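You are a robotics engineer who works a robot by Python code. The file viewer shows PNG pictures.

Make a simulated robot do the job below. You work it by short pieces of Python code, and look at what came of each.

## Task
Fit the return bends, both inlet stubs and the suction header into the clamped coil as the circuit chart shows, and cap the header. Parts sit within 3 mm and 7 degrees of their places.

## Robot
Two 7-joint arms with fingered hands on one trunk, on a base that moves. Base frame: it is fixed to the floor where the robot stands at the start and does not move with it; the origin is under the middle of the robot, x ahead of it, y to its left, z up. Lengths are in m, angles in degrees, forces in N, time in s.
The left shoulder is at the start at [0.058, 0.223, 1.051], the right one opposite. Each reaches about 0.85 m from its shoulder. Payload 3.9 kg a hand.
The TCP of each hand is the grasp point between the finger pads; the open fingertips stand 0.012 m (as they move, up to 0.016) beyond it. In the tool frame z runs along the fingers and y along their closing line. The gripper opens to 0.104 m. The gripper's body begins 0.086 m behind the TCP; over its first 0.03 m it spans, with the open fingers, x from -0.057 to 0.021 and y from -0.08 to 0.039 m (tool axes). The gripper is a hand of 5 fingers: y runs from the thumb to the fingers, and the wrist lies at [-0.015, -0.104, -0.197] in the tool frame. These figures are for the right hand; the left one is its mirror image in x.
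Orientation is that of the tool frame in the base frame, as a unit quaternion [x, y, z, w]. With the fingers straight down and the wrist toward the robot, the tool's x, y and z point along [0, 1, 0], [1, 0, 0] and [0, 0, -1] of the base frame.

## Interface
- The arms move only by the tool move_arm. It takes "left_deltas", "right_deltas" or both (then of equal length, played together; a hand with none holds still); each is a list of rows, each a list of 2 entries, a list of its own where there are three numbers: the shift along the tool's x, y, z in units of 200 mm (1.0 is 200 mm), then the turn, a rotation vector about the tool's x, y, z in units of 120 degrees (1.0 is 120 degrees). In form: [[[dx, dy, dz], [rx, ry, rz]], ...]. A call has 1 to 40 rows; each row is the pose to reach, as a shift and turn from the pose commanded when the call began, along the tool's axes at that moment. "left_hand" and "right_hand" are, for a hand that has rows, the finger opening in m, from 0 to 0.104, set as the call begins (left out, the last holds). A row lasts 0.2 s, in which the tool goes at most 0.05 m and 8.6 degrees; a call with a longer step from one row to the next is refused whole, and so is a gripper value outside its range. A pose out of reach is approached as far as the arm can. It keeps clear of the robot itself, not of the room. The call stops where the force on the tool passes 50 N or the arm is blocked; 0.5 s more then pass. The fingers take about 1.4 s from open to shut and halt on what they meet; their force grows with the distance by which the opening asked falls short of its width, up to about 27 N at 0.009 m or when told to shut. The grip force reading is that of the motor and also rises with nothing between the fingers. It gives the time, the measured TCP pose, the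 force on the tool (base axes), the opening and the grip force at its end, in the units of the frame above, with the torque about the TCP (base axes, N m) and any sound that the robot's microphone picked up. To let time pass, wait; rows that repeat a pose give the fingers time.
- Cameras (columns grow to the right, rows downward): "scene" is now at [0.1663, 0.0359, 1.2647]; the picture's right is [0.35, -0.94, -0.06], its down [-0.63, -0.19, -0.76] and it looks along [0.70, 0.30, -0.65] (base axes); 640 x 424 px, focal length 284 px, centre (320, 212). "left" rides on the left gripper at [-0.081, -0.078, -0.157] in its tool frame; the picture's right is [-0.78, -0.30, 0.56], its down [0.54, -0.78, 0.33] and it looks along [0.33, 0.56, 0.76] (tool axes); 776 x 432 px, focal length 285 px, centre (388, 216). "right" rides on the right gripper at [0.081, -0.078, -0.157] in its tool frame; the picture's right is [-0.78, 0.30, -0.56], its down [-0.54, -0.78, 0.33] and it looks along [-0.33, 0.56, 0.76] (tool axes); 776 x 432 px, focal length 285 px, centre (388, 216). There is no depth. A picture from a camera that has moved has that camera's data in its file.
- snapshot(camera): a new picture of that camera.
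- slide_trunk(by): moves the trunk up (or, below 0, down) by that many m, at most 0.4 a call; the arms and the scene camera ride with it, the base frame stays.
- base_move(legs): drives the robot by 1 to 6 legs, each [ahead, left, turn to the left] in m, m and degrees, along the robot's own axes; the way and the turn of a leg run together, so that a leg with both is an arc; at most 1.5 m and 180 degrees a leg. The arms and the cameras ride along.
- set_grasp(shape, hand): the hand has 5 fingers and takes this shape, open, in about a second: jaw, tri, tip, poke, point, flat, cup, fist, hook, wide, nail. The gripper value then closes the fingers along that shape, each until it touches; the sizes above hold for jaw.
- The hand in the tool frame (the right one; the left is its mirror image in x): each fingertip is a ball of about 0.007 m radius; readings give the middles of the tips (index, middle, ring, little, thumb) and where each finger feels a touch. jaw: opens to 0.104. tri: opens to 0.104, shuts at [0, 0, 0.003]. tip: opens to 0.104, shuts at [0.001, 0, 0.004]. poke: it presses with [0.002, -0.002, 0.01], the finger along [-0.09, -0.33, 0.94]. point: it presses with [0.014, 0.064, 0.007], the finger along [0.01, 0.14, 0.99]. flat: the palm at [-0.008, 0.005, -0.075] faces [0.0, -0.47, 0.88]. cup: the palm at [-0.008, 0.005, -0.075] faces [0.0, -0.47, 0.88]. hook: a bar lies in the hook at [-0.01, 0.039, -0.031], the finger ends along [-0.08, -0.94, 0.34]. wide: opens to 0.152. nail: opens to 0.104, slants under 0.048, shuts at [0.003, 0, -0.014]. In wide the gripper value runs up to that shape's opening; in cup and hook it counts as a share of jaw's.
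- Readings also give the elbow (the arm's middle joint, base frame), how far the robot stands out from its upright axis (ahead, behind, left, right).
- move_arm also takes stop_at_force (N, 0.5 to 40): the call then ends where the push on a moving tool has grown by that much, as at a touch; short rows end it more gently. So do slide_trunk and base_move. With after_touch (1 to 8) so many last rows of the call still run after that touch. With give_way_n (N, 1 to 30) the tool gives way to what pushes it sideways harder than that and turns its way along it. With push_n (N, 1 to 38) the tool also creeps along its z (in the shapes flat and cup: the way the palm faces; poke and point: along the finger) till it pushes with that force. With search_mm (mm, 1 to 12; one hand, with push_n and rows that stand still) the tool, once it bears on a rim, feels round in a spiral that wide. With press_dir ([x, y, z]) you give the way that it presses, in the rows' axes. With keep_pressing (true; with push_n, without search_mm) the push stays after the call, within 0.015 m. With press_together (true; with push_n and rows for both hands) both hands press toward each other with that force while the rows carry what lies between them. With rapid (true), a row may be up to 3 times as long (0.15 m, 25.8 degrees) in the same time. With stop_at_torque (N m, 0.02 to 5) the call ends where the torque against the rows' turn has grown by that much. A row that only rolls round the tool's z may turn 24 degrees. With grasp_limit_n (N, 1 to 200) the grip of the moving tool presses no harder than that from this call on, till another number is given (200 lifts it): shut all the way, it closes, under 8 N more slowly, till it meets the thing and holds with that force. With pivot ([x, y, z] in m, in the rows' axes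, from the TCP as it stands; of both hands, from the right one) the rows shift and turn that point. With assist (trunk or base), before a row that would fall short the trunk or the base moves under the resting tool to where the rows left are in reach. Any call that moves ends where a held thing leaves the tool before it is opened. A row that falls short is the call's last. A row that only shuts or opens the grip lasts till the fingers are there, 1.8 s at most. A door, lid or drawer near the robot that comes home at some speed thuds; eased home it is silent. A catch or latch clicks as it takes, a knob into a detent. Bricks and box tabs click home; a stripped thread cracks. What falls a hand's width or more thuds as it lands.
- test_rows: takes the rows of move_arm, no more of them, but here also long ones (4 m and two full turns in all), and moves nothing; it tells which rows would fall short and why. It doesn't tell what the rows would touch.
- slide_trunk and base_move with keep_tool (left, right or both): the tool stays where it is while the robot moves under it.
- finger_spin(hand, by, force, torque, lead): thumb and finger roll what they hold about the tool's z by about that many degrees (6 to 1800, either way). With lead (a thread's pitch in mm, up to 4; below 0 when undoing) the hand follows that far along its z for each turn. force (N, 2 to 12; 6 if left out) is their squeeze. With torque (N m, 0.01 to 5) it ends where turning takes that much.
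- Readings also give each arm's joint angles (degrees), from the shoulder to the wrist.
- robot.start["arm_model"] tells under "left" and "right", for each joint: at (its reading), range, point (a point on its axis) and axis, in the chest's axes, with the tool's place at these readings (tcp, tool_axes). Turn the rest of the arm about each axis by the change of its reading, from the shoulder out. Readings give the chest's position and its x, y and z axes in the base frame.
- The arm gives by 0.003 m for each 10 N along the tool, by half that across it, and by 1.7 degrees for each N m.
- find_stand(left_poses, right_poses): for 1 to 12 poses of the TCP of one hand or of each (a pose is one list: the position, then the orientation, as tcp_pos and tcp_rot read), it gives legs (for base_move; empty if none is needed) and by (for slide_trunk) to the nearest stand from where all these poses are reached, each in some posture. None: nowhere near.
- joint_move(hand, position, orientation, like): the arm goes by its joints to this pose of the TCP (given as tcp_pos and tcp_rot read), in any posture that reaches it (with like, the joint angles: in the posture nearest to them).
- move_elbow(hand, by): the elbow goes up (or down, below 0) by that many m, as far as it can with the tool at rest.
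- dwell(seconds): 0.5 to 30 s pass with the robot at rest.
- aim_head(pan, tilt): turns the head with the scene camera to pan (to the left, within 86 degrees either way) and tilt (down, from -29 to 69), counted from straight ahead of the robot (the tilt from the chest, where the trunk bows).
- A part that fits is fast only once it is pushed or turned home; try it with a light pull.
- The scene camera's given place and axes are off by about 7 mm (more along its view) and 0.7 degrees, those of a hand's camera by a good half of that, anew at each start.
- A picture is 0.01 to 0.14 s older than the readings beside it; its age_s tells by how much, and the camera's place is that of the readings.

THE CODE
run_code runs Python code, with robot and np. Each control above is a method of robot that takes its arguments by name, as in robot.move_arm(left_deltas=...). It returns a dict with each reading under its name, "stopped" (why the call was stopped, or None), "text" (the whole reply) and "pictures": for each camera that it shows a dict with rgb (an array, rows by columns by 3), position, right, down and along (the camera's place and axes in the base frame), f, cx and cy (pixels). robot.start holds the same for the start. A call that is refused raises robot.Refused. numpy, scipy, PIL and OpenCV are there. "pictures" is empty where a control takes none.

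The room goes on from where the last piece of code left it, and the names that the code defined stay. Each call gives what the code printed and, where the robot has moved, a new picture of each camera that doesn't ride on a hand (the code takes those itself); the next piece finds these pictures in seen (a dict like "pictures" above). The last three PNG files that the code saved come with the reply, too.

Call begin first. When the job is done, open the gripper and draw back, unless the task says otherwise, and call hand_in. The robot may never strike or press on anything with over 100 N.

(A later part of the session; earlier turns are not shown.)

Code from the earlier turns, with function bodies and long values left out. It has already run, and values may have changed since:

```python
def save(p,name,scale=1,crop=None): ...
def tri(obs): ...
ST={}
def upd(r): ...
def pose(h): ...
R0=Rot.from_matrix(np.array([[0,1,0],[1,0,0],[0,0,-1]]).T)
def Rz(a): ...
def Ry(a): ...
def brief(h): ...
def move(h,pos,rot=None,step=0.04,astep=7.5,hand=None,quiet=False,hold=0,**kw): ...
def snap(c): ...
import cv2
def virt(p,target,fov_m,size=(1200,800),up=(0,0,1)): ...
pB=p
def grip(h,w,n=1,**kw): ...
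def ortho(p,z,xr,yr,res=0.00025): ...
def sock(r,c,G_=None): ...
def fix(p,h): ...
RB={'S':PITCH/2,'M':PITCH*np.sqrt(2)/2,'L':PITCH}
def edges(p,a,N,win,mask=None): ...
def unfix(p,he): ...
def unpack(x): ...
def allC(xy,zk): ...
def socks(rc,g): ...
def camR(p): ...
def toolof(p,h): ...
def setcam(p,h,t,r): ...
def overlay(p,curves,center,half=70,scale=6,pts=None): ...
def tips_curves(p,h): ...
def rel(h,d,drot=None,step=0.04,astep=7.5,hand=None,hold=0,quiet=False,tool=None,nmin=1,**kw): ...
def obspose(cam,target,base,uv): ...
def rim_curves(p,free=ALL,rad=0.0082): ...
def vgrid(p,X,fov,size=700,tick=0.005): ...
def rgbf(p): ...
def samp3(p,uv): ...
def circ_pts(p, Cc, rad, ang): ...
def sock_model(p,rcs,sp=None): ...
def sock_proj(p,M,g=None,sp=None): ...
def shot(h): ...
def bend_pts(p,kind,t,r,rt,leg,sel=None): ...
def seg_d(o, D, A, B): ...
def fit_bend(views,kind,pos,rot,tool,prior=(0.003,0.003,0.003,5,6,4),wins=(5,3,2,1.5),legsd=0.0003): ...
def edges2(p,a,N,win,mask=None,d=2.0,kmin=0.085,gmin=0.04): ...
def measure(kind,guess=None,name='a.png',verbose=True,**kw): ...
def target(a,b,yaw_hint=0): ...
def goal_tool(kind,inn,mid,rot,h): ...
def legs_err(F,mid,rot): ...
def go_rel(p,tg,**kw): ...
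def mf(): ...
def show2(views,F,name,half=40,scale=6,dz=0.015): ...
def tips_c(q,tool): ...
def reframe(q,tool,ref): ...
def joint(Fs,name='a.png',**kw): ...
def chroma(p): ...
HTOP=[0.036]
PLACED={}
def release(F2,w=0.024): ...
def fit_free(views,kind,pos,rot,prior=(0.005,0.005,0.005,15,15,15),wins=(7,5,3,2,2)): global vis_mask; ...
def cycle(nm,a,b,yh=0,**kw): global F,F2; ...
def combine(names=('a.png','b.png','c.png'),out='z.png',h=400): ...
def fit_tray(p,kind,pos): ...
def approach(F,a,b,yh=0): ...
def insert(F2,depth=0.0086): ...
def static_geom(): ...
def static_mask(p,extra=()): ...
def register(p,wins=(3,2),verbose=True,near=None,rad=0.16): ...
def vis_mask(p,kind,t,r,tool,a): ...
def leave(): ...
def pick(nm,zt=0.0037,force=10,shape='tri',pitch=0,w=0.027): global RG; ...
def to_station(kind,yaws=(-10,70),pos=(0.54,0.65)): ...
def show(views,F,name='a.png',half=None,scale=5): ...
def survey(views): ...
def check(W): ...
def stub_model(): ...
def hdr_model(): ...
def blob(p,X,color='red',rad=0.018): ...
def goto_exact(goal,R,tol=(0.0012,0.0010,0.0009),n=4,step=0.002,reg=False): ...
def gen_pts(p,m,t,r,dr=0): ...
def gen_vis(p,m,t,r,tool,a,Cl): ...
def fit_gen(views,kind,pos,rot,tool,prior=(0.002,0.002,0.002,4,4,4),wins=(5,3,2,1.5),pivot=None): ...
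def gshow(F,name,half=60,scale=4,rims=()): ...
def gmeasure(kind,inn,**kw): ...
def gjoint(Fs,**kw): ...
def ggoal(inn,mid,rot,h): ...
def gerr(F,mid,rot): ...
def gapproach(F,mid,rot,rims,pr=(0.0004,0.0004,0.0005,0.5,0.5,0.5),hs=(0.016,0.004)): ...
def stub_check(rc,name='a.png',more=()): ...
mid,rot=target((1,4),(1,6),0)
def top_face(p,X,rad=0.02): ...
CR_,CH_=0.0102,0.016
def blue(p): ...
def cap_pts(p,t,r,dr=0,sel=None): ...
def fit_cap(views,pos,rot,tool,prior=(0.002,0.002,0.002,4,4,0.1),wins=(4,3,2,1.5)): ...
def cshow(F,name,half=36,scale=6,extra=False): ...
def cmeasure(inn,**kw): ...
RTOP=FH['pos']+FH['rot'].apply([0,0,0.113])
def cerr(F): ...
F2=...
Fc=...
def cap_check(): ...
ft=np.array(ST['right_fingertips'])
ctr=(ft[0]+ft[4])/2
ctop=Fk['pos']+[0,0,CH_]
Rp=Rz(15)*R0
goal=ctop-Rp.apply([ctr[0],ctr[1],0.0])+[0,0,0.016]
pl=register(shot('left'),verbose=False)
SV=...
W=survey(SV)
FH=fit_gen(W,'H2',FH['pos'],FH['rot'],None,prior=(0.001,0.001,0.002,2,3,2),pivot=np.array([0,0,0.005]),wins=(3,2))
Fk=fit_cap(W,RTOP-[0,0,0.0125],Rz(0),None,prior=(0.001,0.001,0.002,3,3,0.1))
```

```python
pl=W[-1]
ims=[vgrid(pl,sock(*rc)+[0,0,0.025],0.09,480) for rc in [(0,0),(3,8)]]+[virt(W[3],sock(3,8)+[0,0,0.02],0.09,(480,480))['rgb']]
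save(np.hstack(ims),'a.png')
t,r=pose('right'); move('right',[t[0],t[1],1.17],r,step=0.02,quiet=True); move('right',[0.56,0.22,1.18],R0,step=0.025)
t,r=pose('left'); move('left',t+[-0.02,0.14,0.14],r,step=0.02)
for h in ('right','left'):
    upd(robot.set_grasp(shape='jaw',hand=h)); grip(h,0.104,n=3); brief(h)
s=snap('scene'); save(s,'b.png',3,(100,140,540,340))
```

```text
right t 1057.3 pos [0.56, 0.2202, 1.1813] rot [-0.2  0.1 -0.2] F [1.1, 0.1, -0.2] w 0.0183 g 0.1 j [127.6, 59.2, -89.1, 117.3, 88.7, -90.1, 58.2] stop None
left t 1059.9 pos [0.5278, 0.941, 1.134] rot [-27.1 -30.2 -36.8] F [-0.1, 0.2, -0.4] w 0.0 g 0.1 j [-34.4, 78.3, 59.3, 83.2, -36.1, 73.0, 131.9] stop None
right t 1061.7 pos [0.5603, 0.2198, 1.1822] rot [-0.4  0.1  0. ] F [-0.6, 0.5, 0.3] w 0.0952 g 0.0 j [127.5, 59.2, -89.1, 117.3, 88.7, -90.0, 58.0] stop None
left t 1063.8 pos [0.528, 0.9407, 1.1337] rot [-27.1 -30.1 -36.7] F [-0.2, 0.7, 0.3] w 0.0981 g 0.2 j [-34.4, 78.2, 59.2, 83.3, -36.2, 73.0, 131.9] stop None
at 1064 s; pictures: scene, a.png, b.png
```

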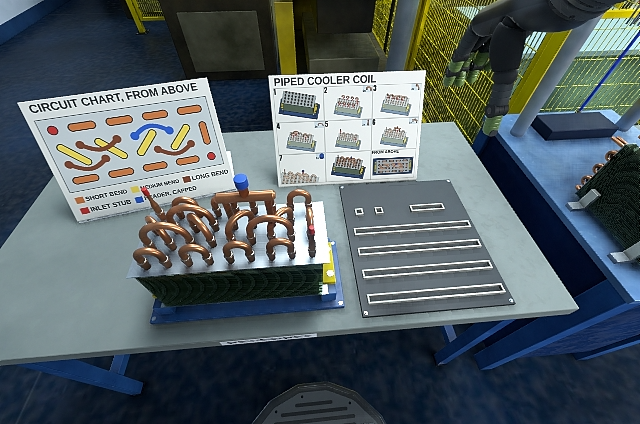

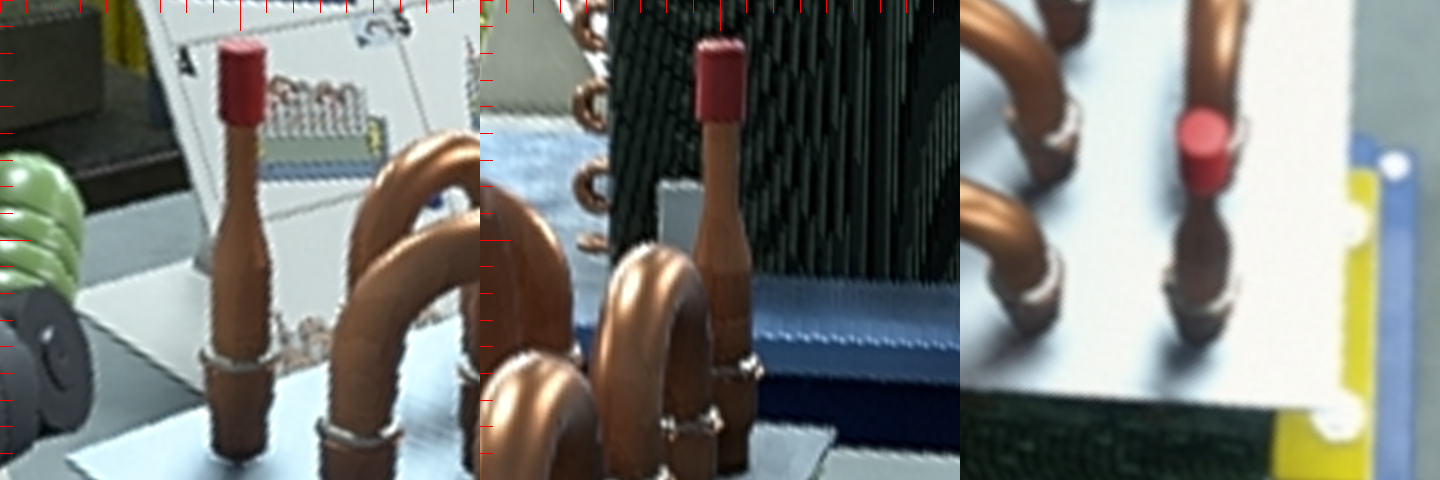

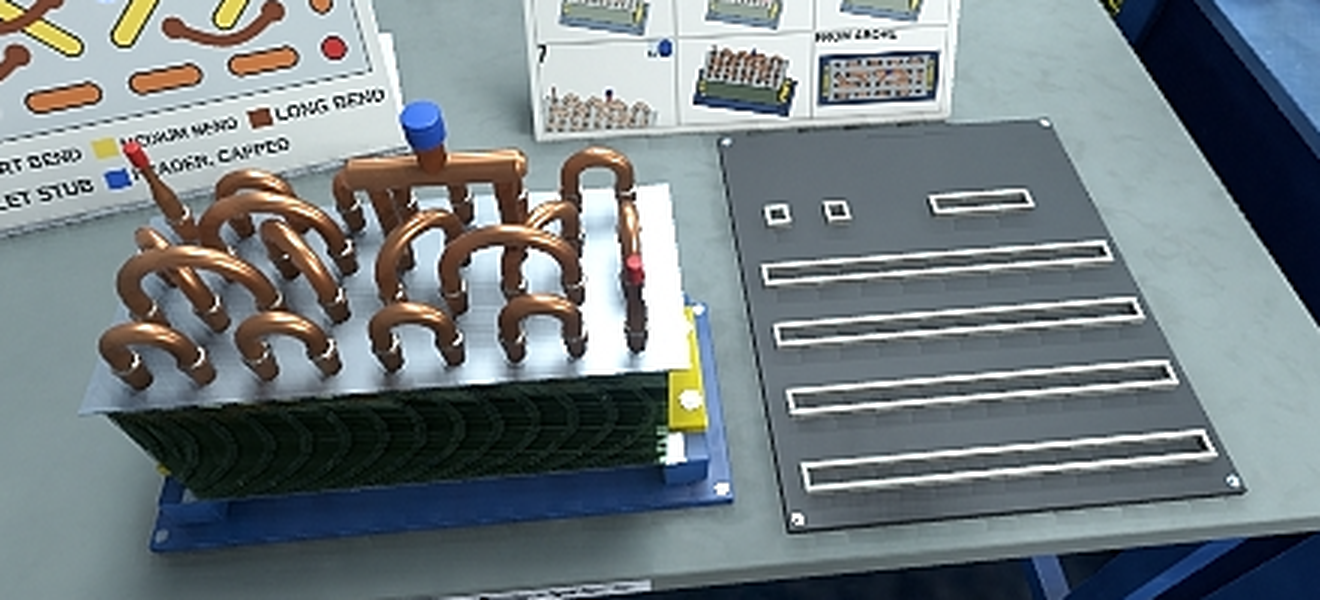

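```python
from PIL import Image
r = robot.snapshot(camera="scene")
print(r["text"][:1500])
Image.fromarray(np.asarray(r["pictures"]["scene"]["rgb"]).astype("uint8")).resize((1280,848), Image.LANCZOS).save("final_scene.png")
r2 = robot.snapshot(camera="right")
Image.fromarray(np.asarray(r2["pictures"]["right"]["rgb"]).astype("uint8")).resize((1552,864), Image.LANCZOS).save("final_right.png")
```

```text
taken
at 1067 s; pictures: final_scene.png, final_right.png
```

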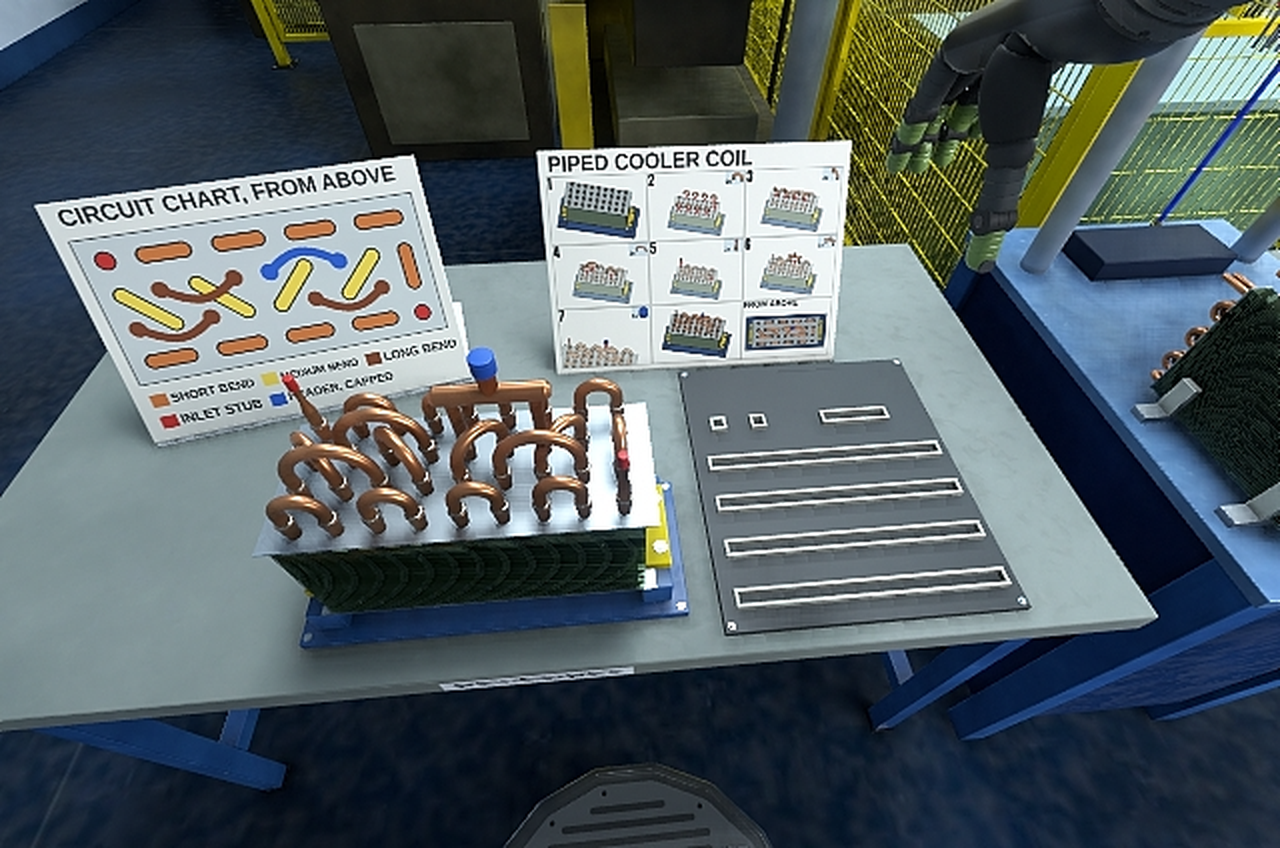

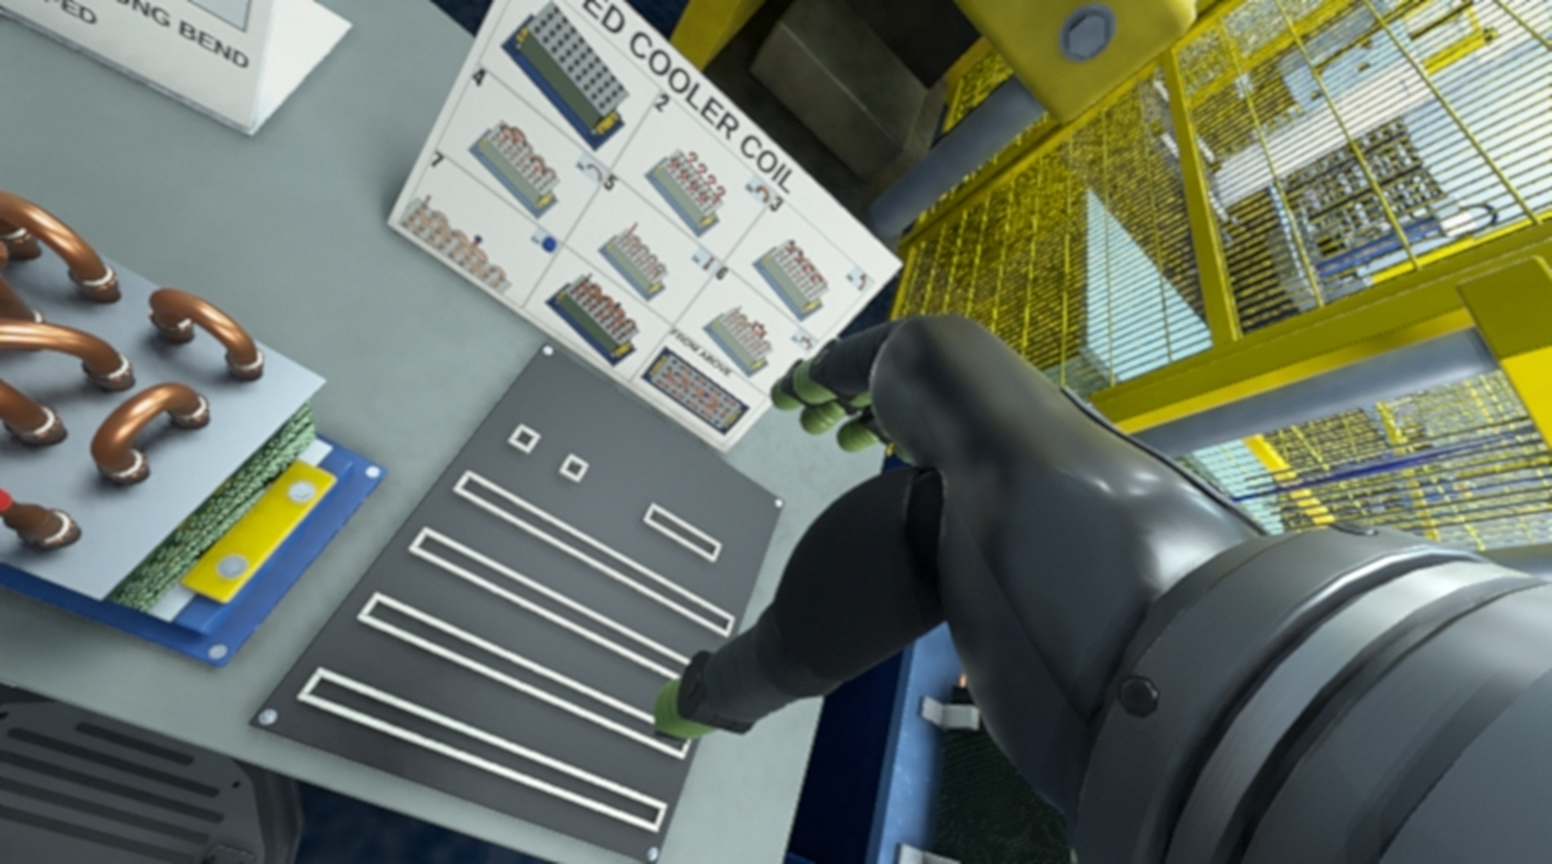

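Request:
hand_in()

```text
Handed in.
```

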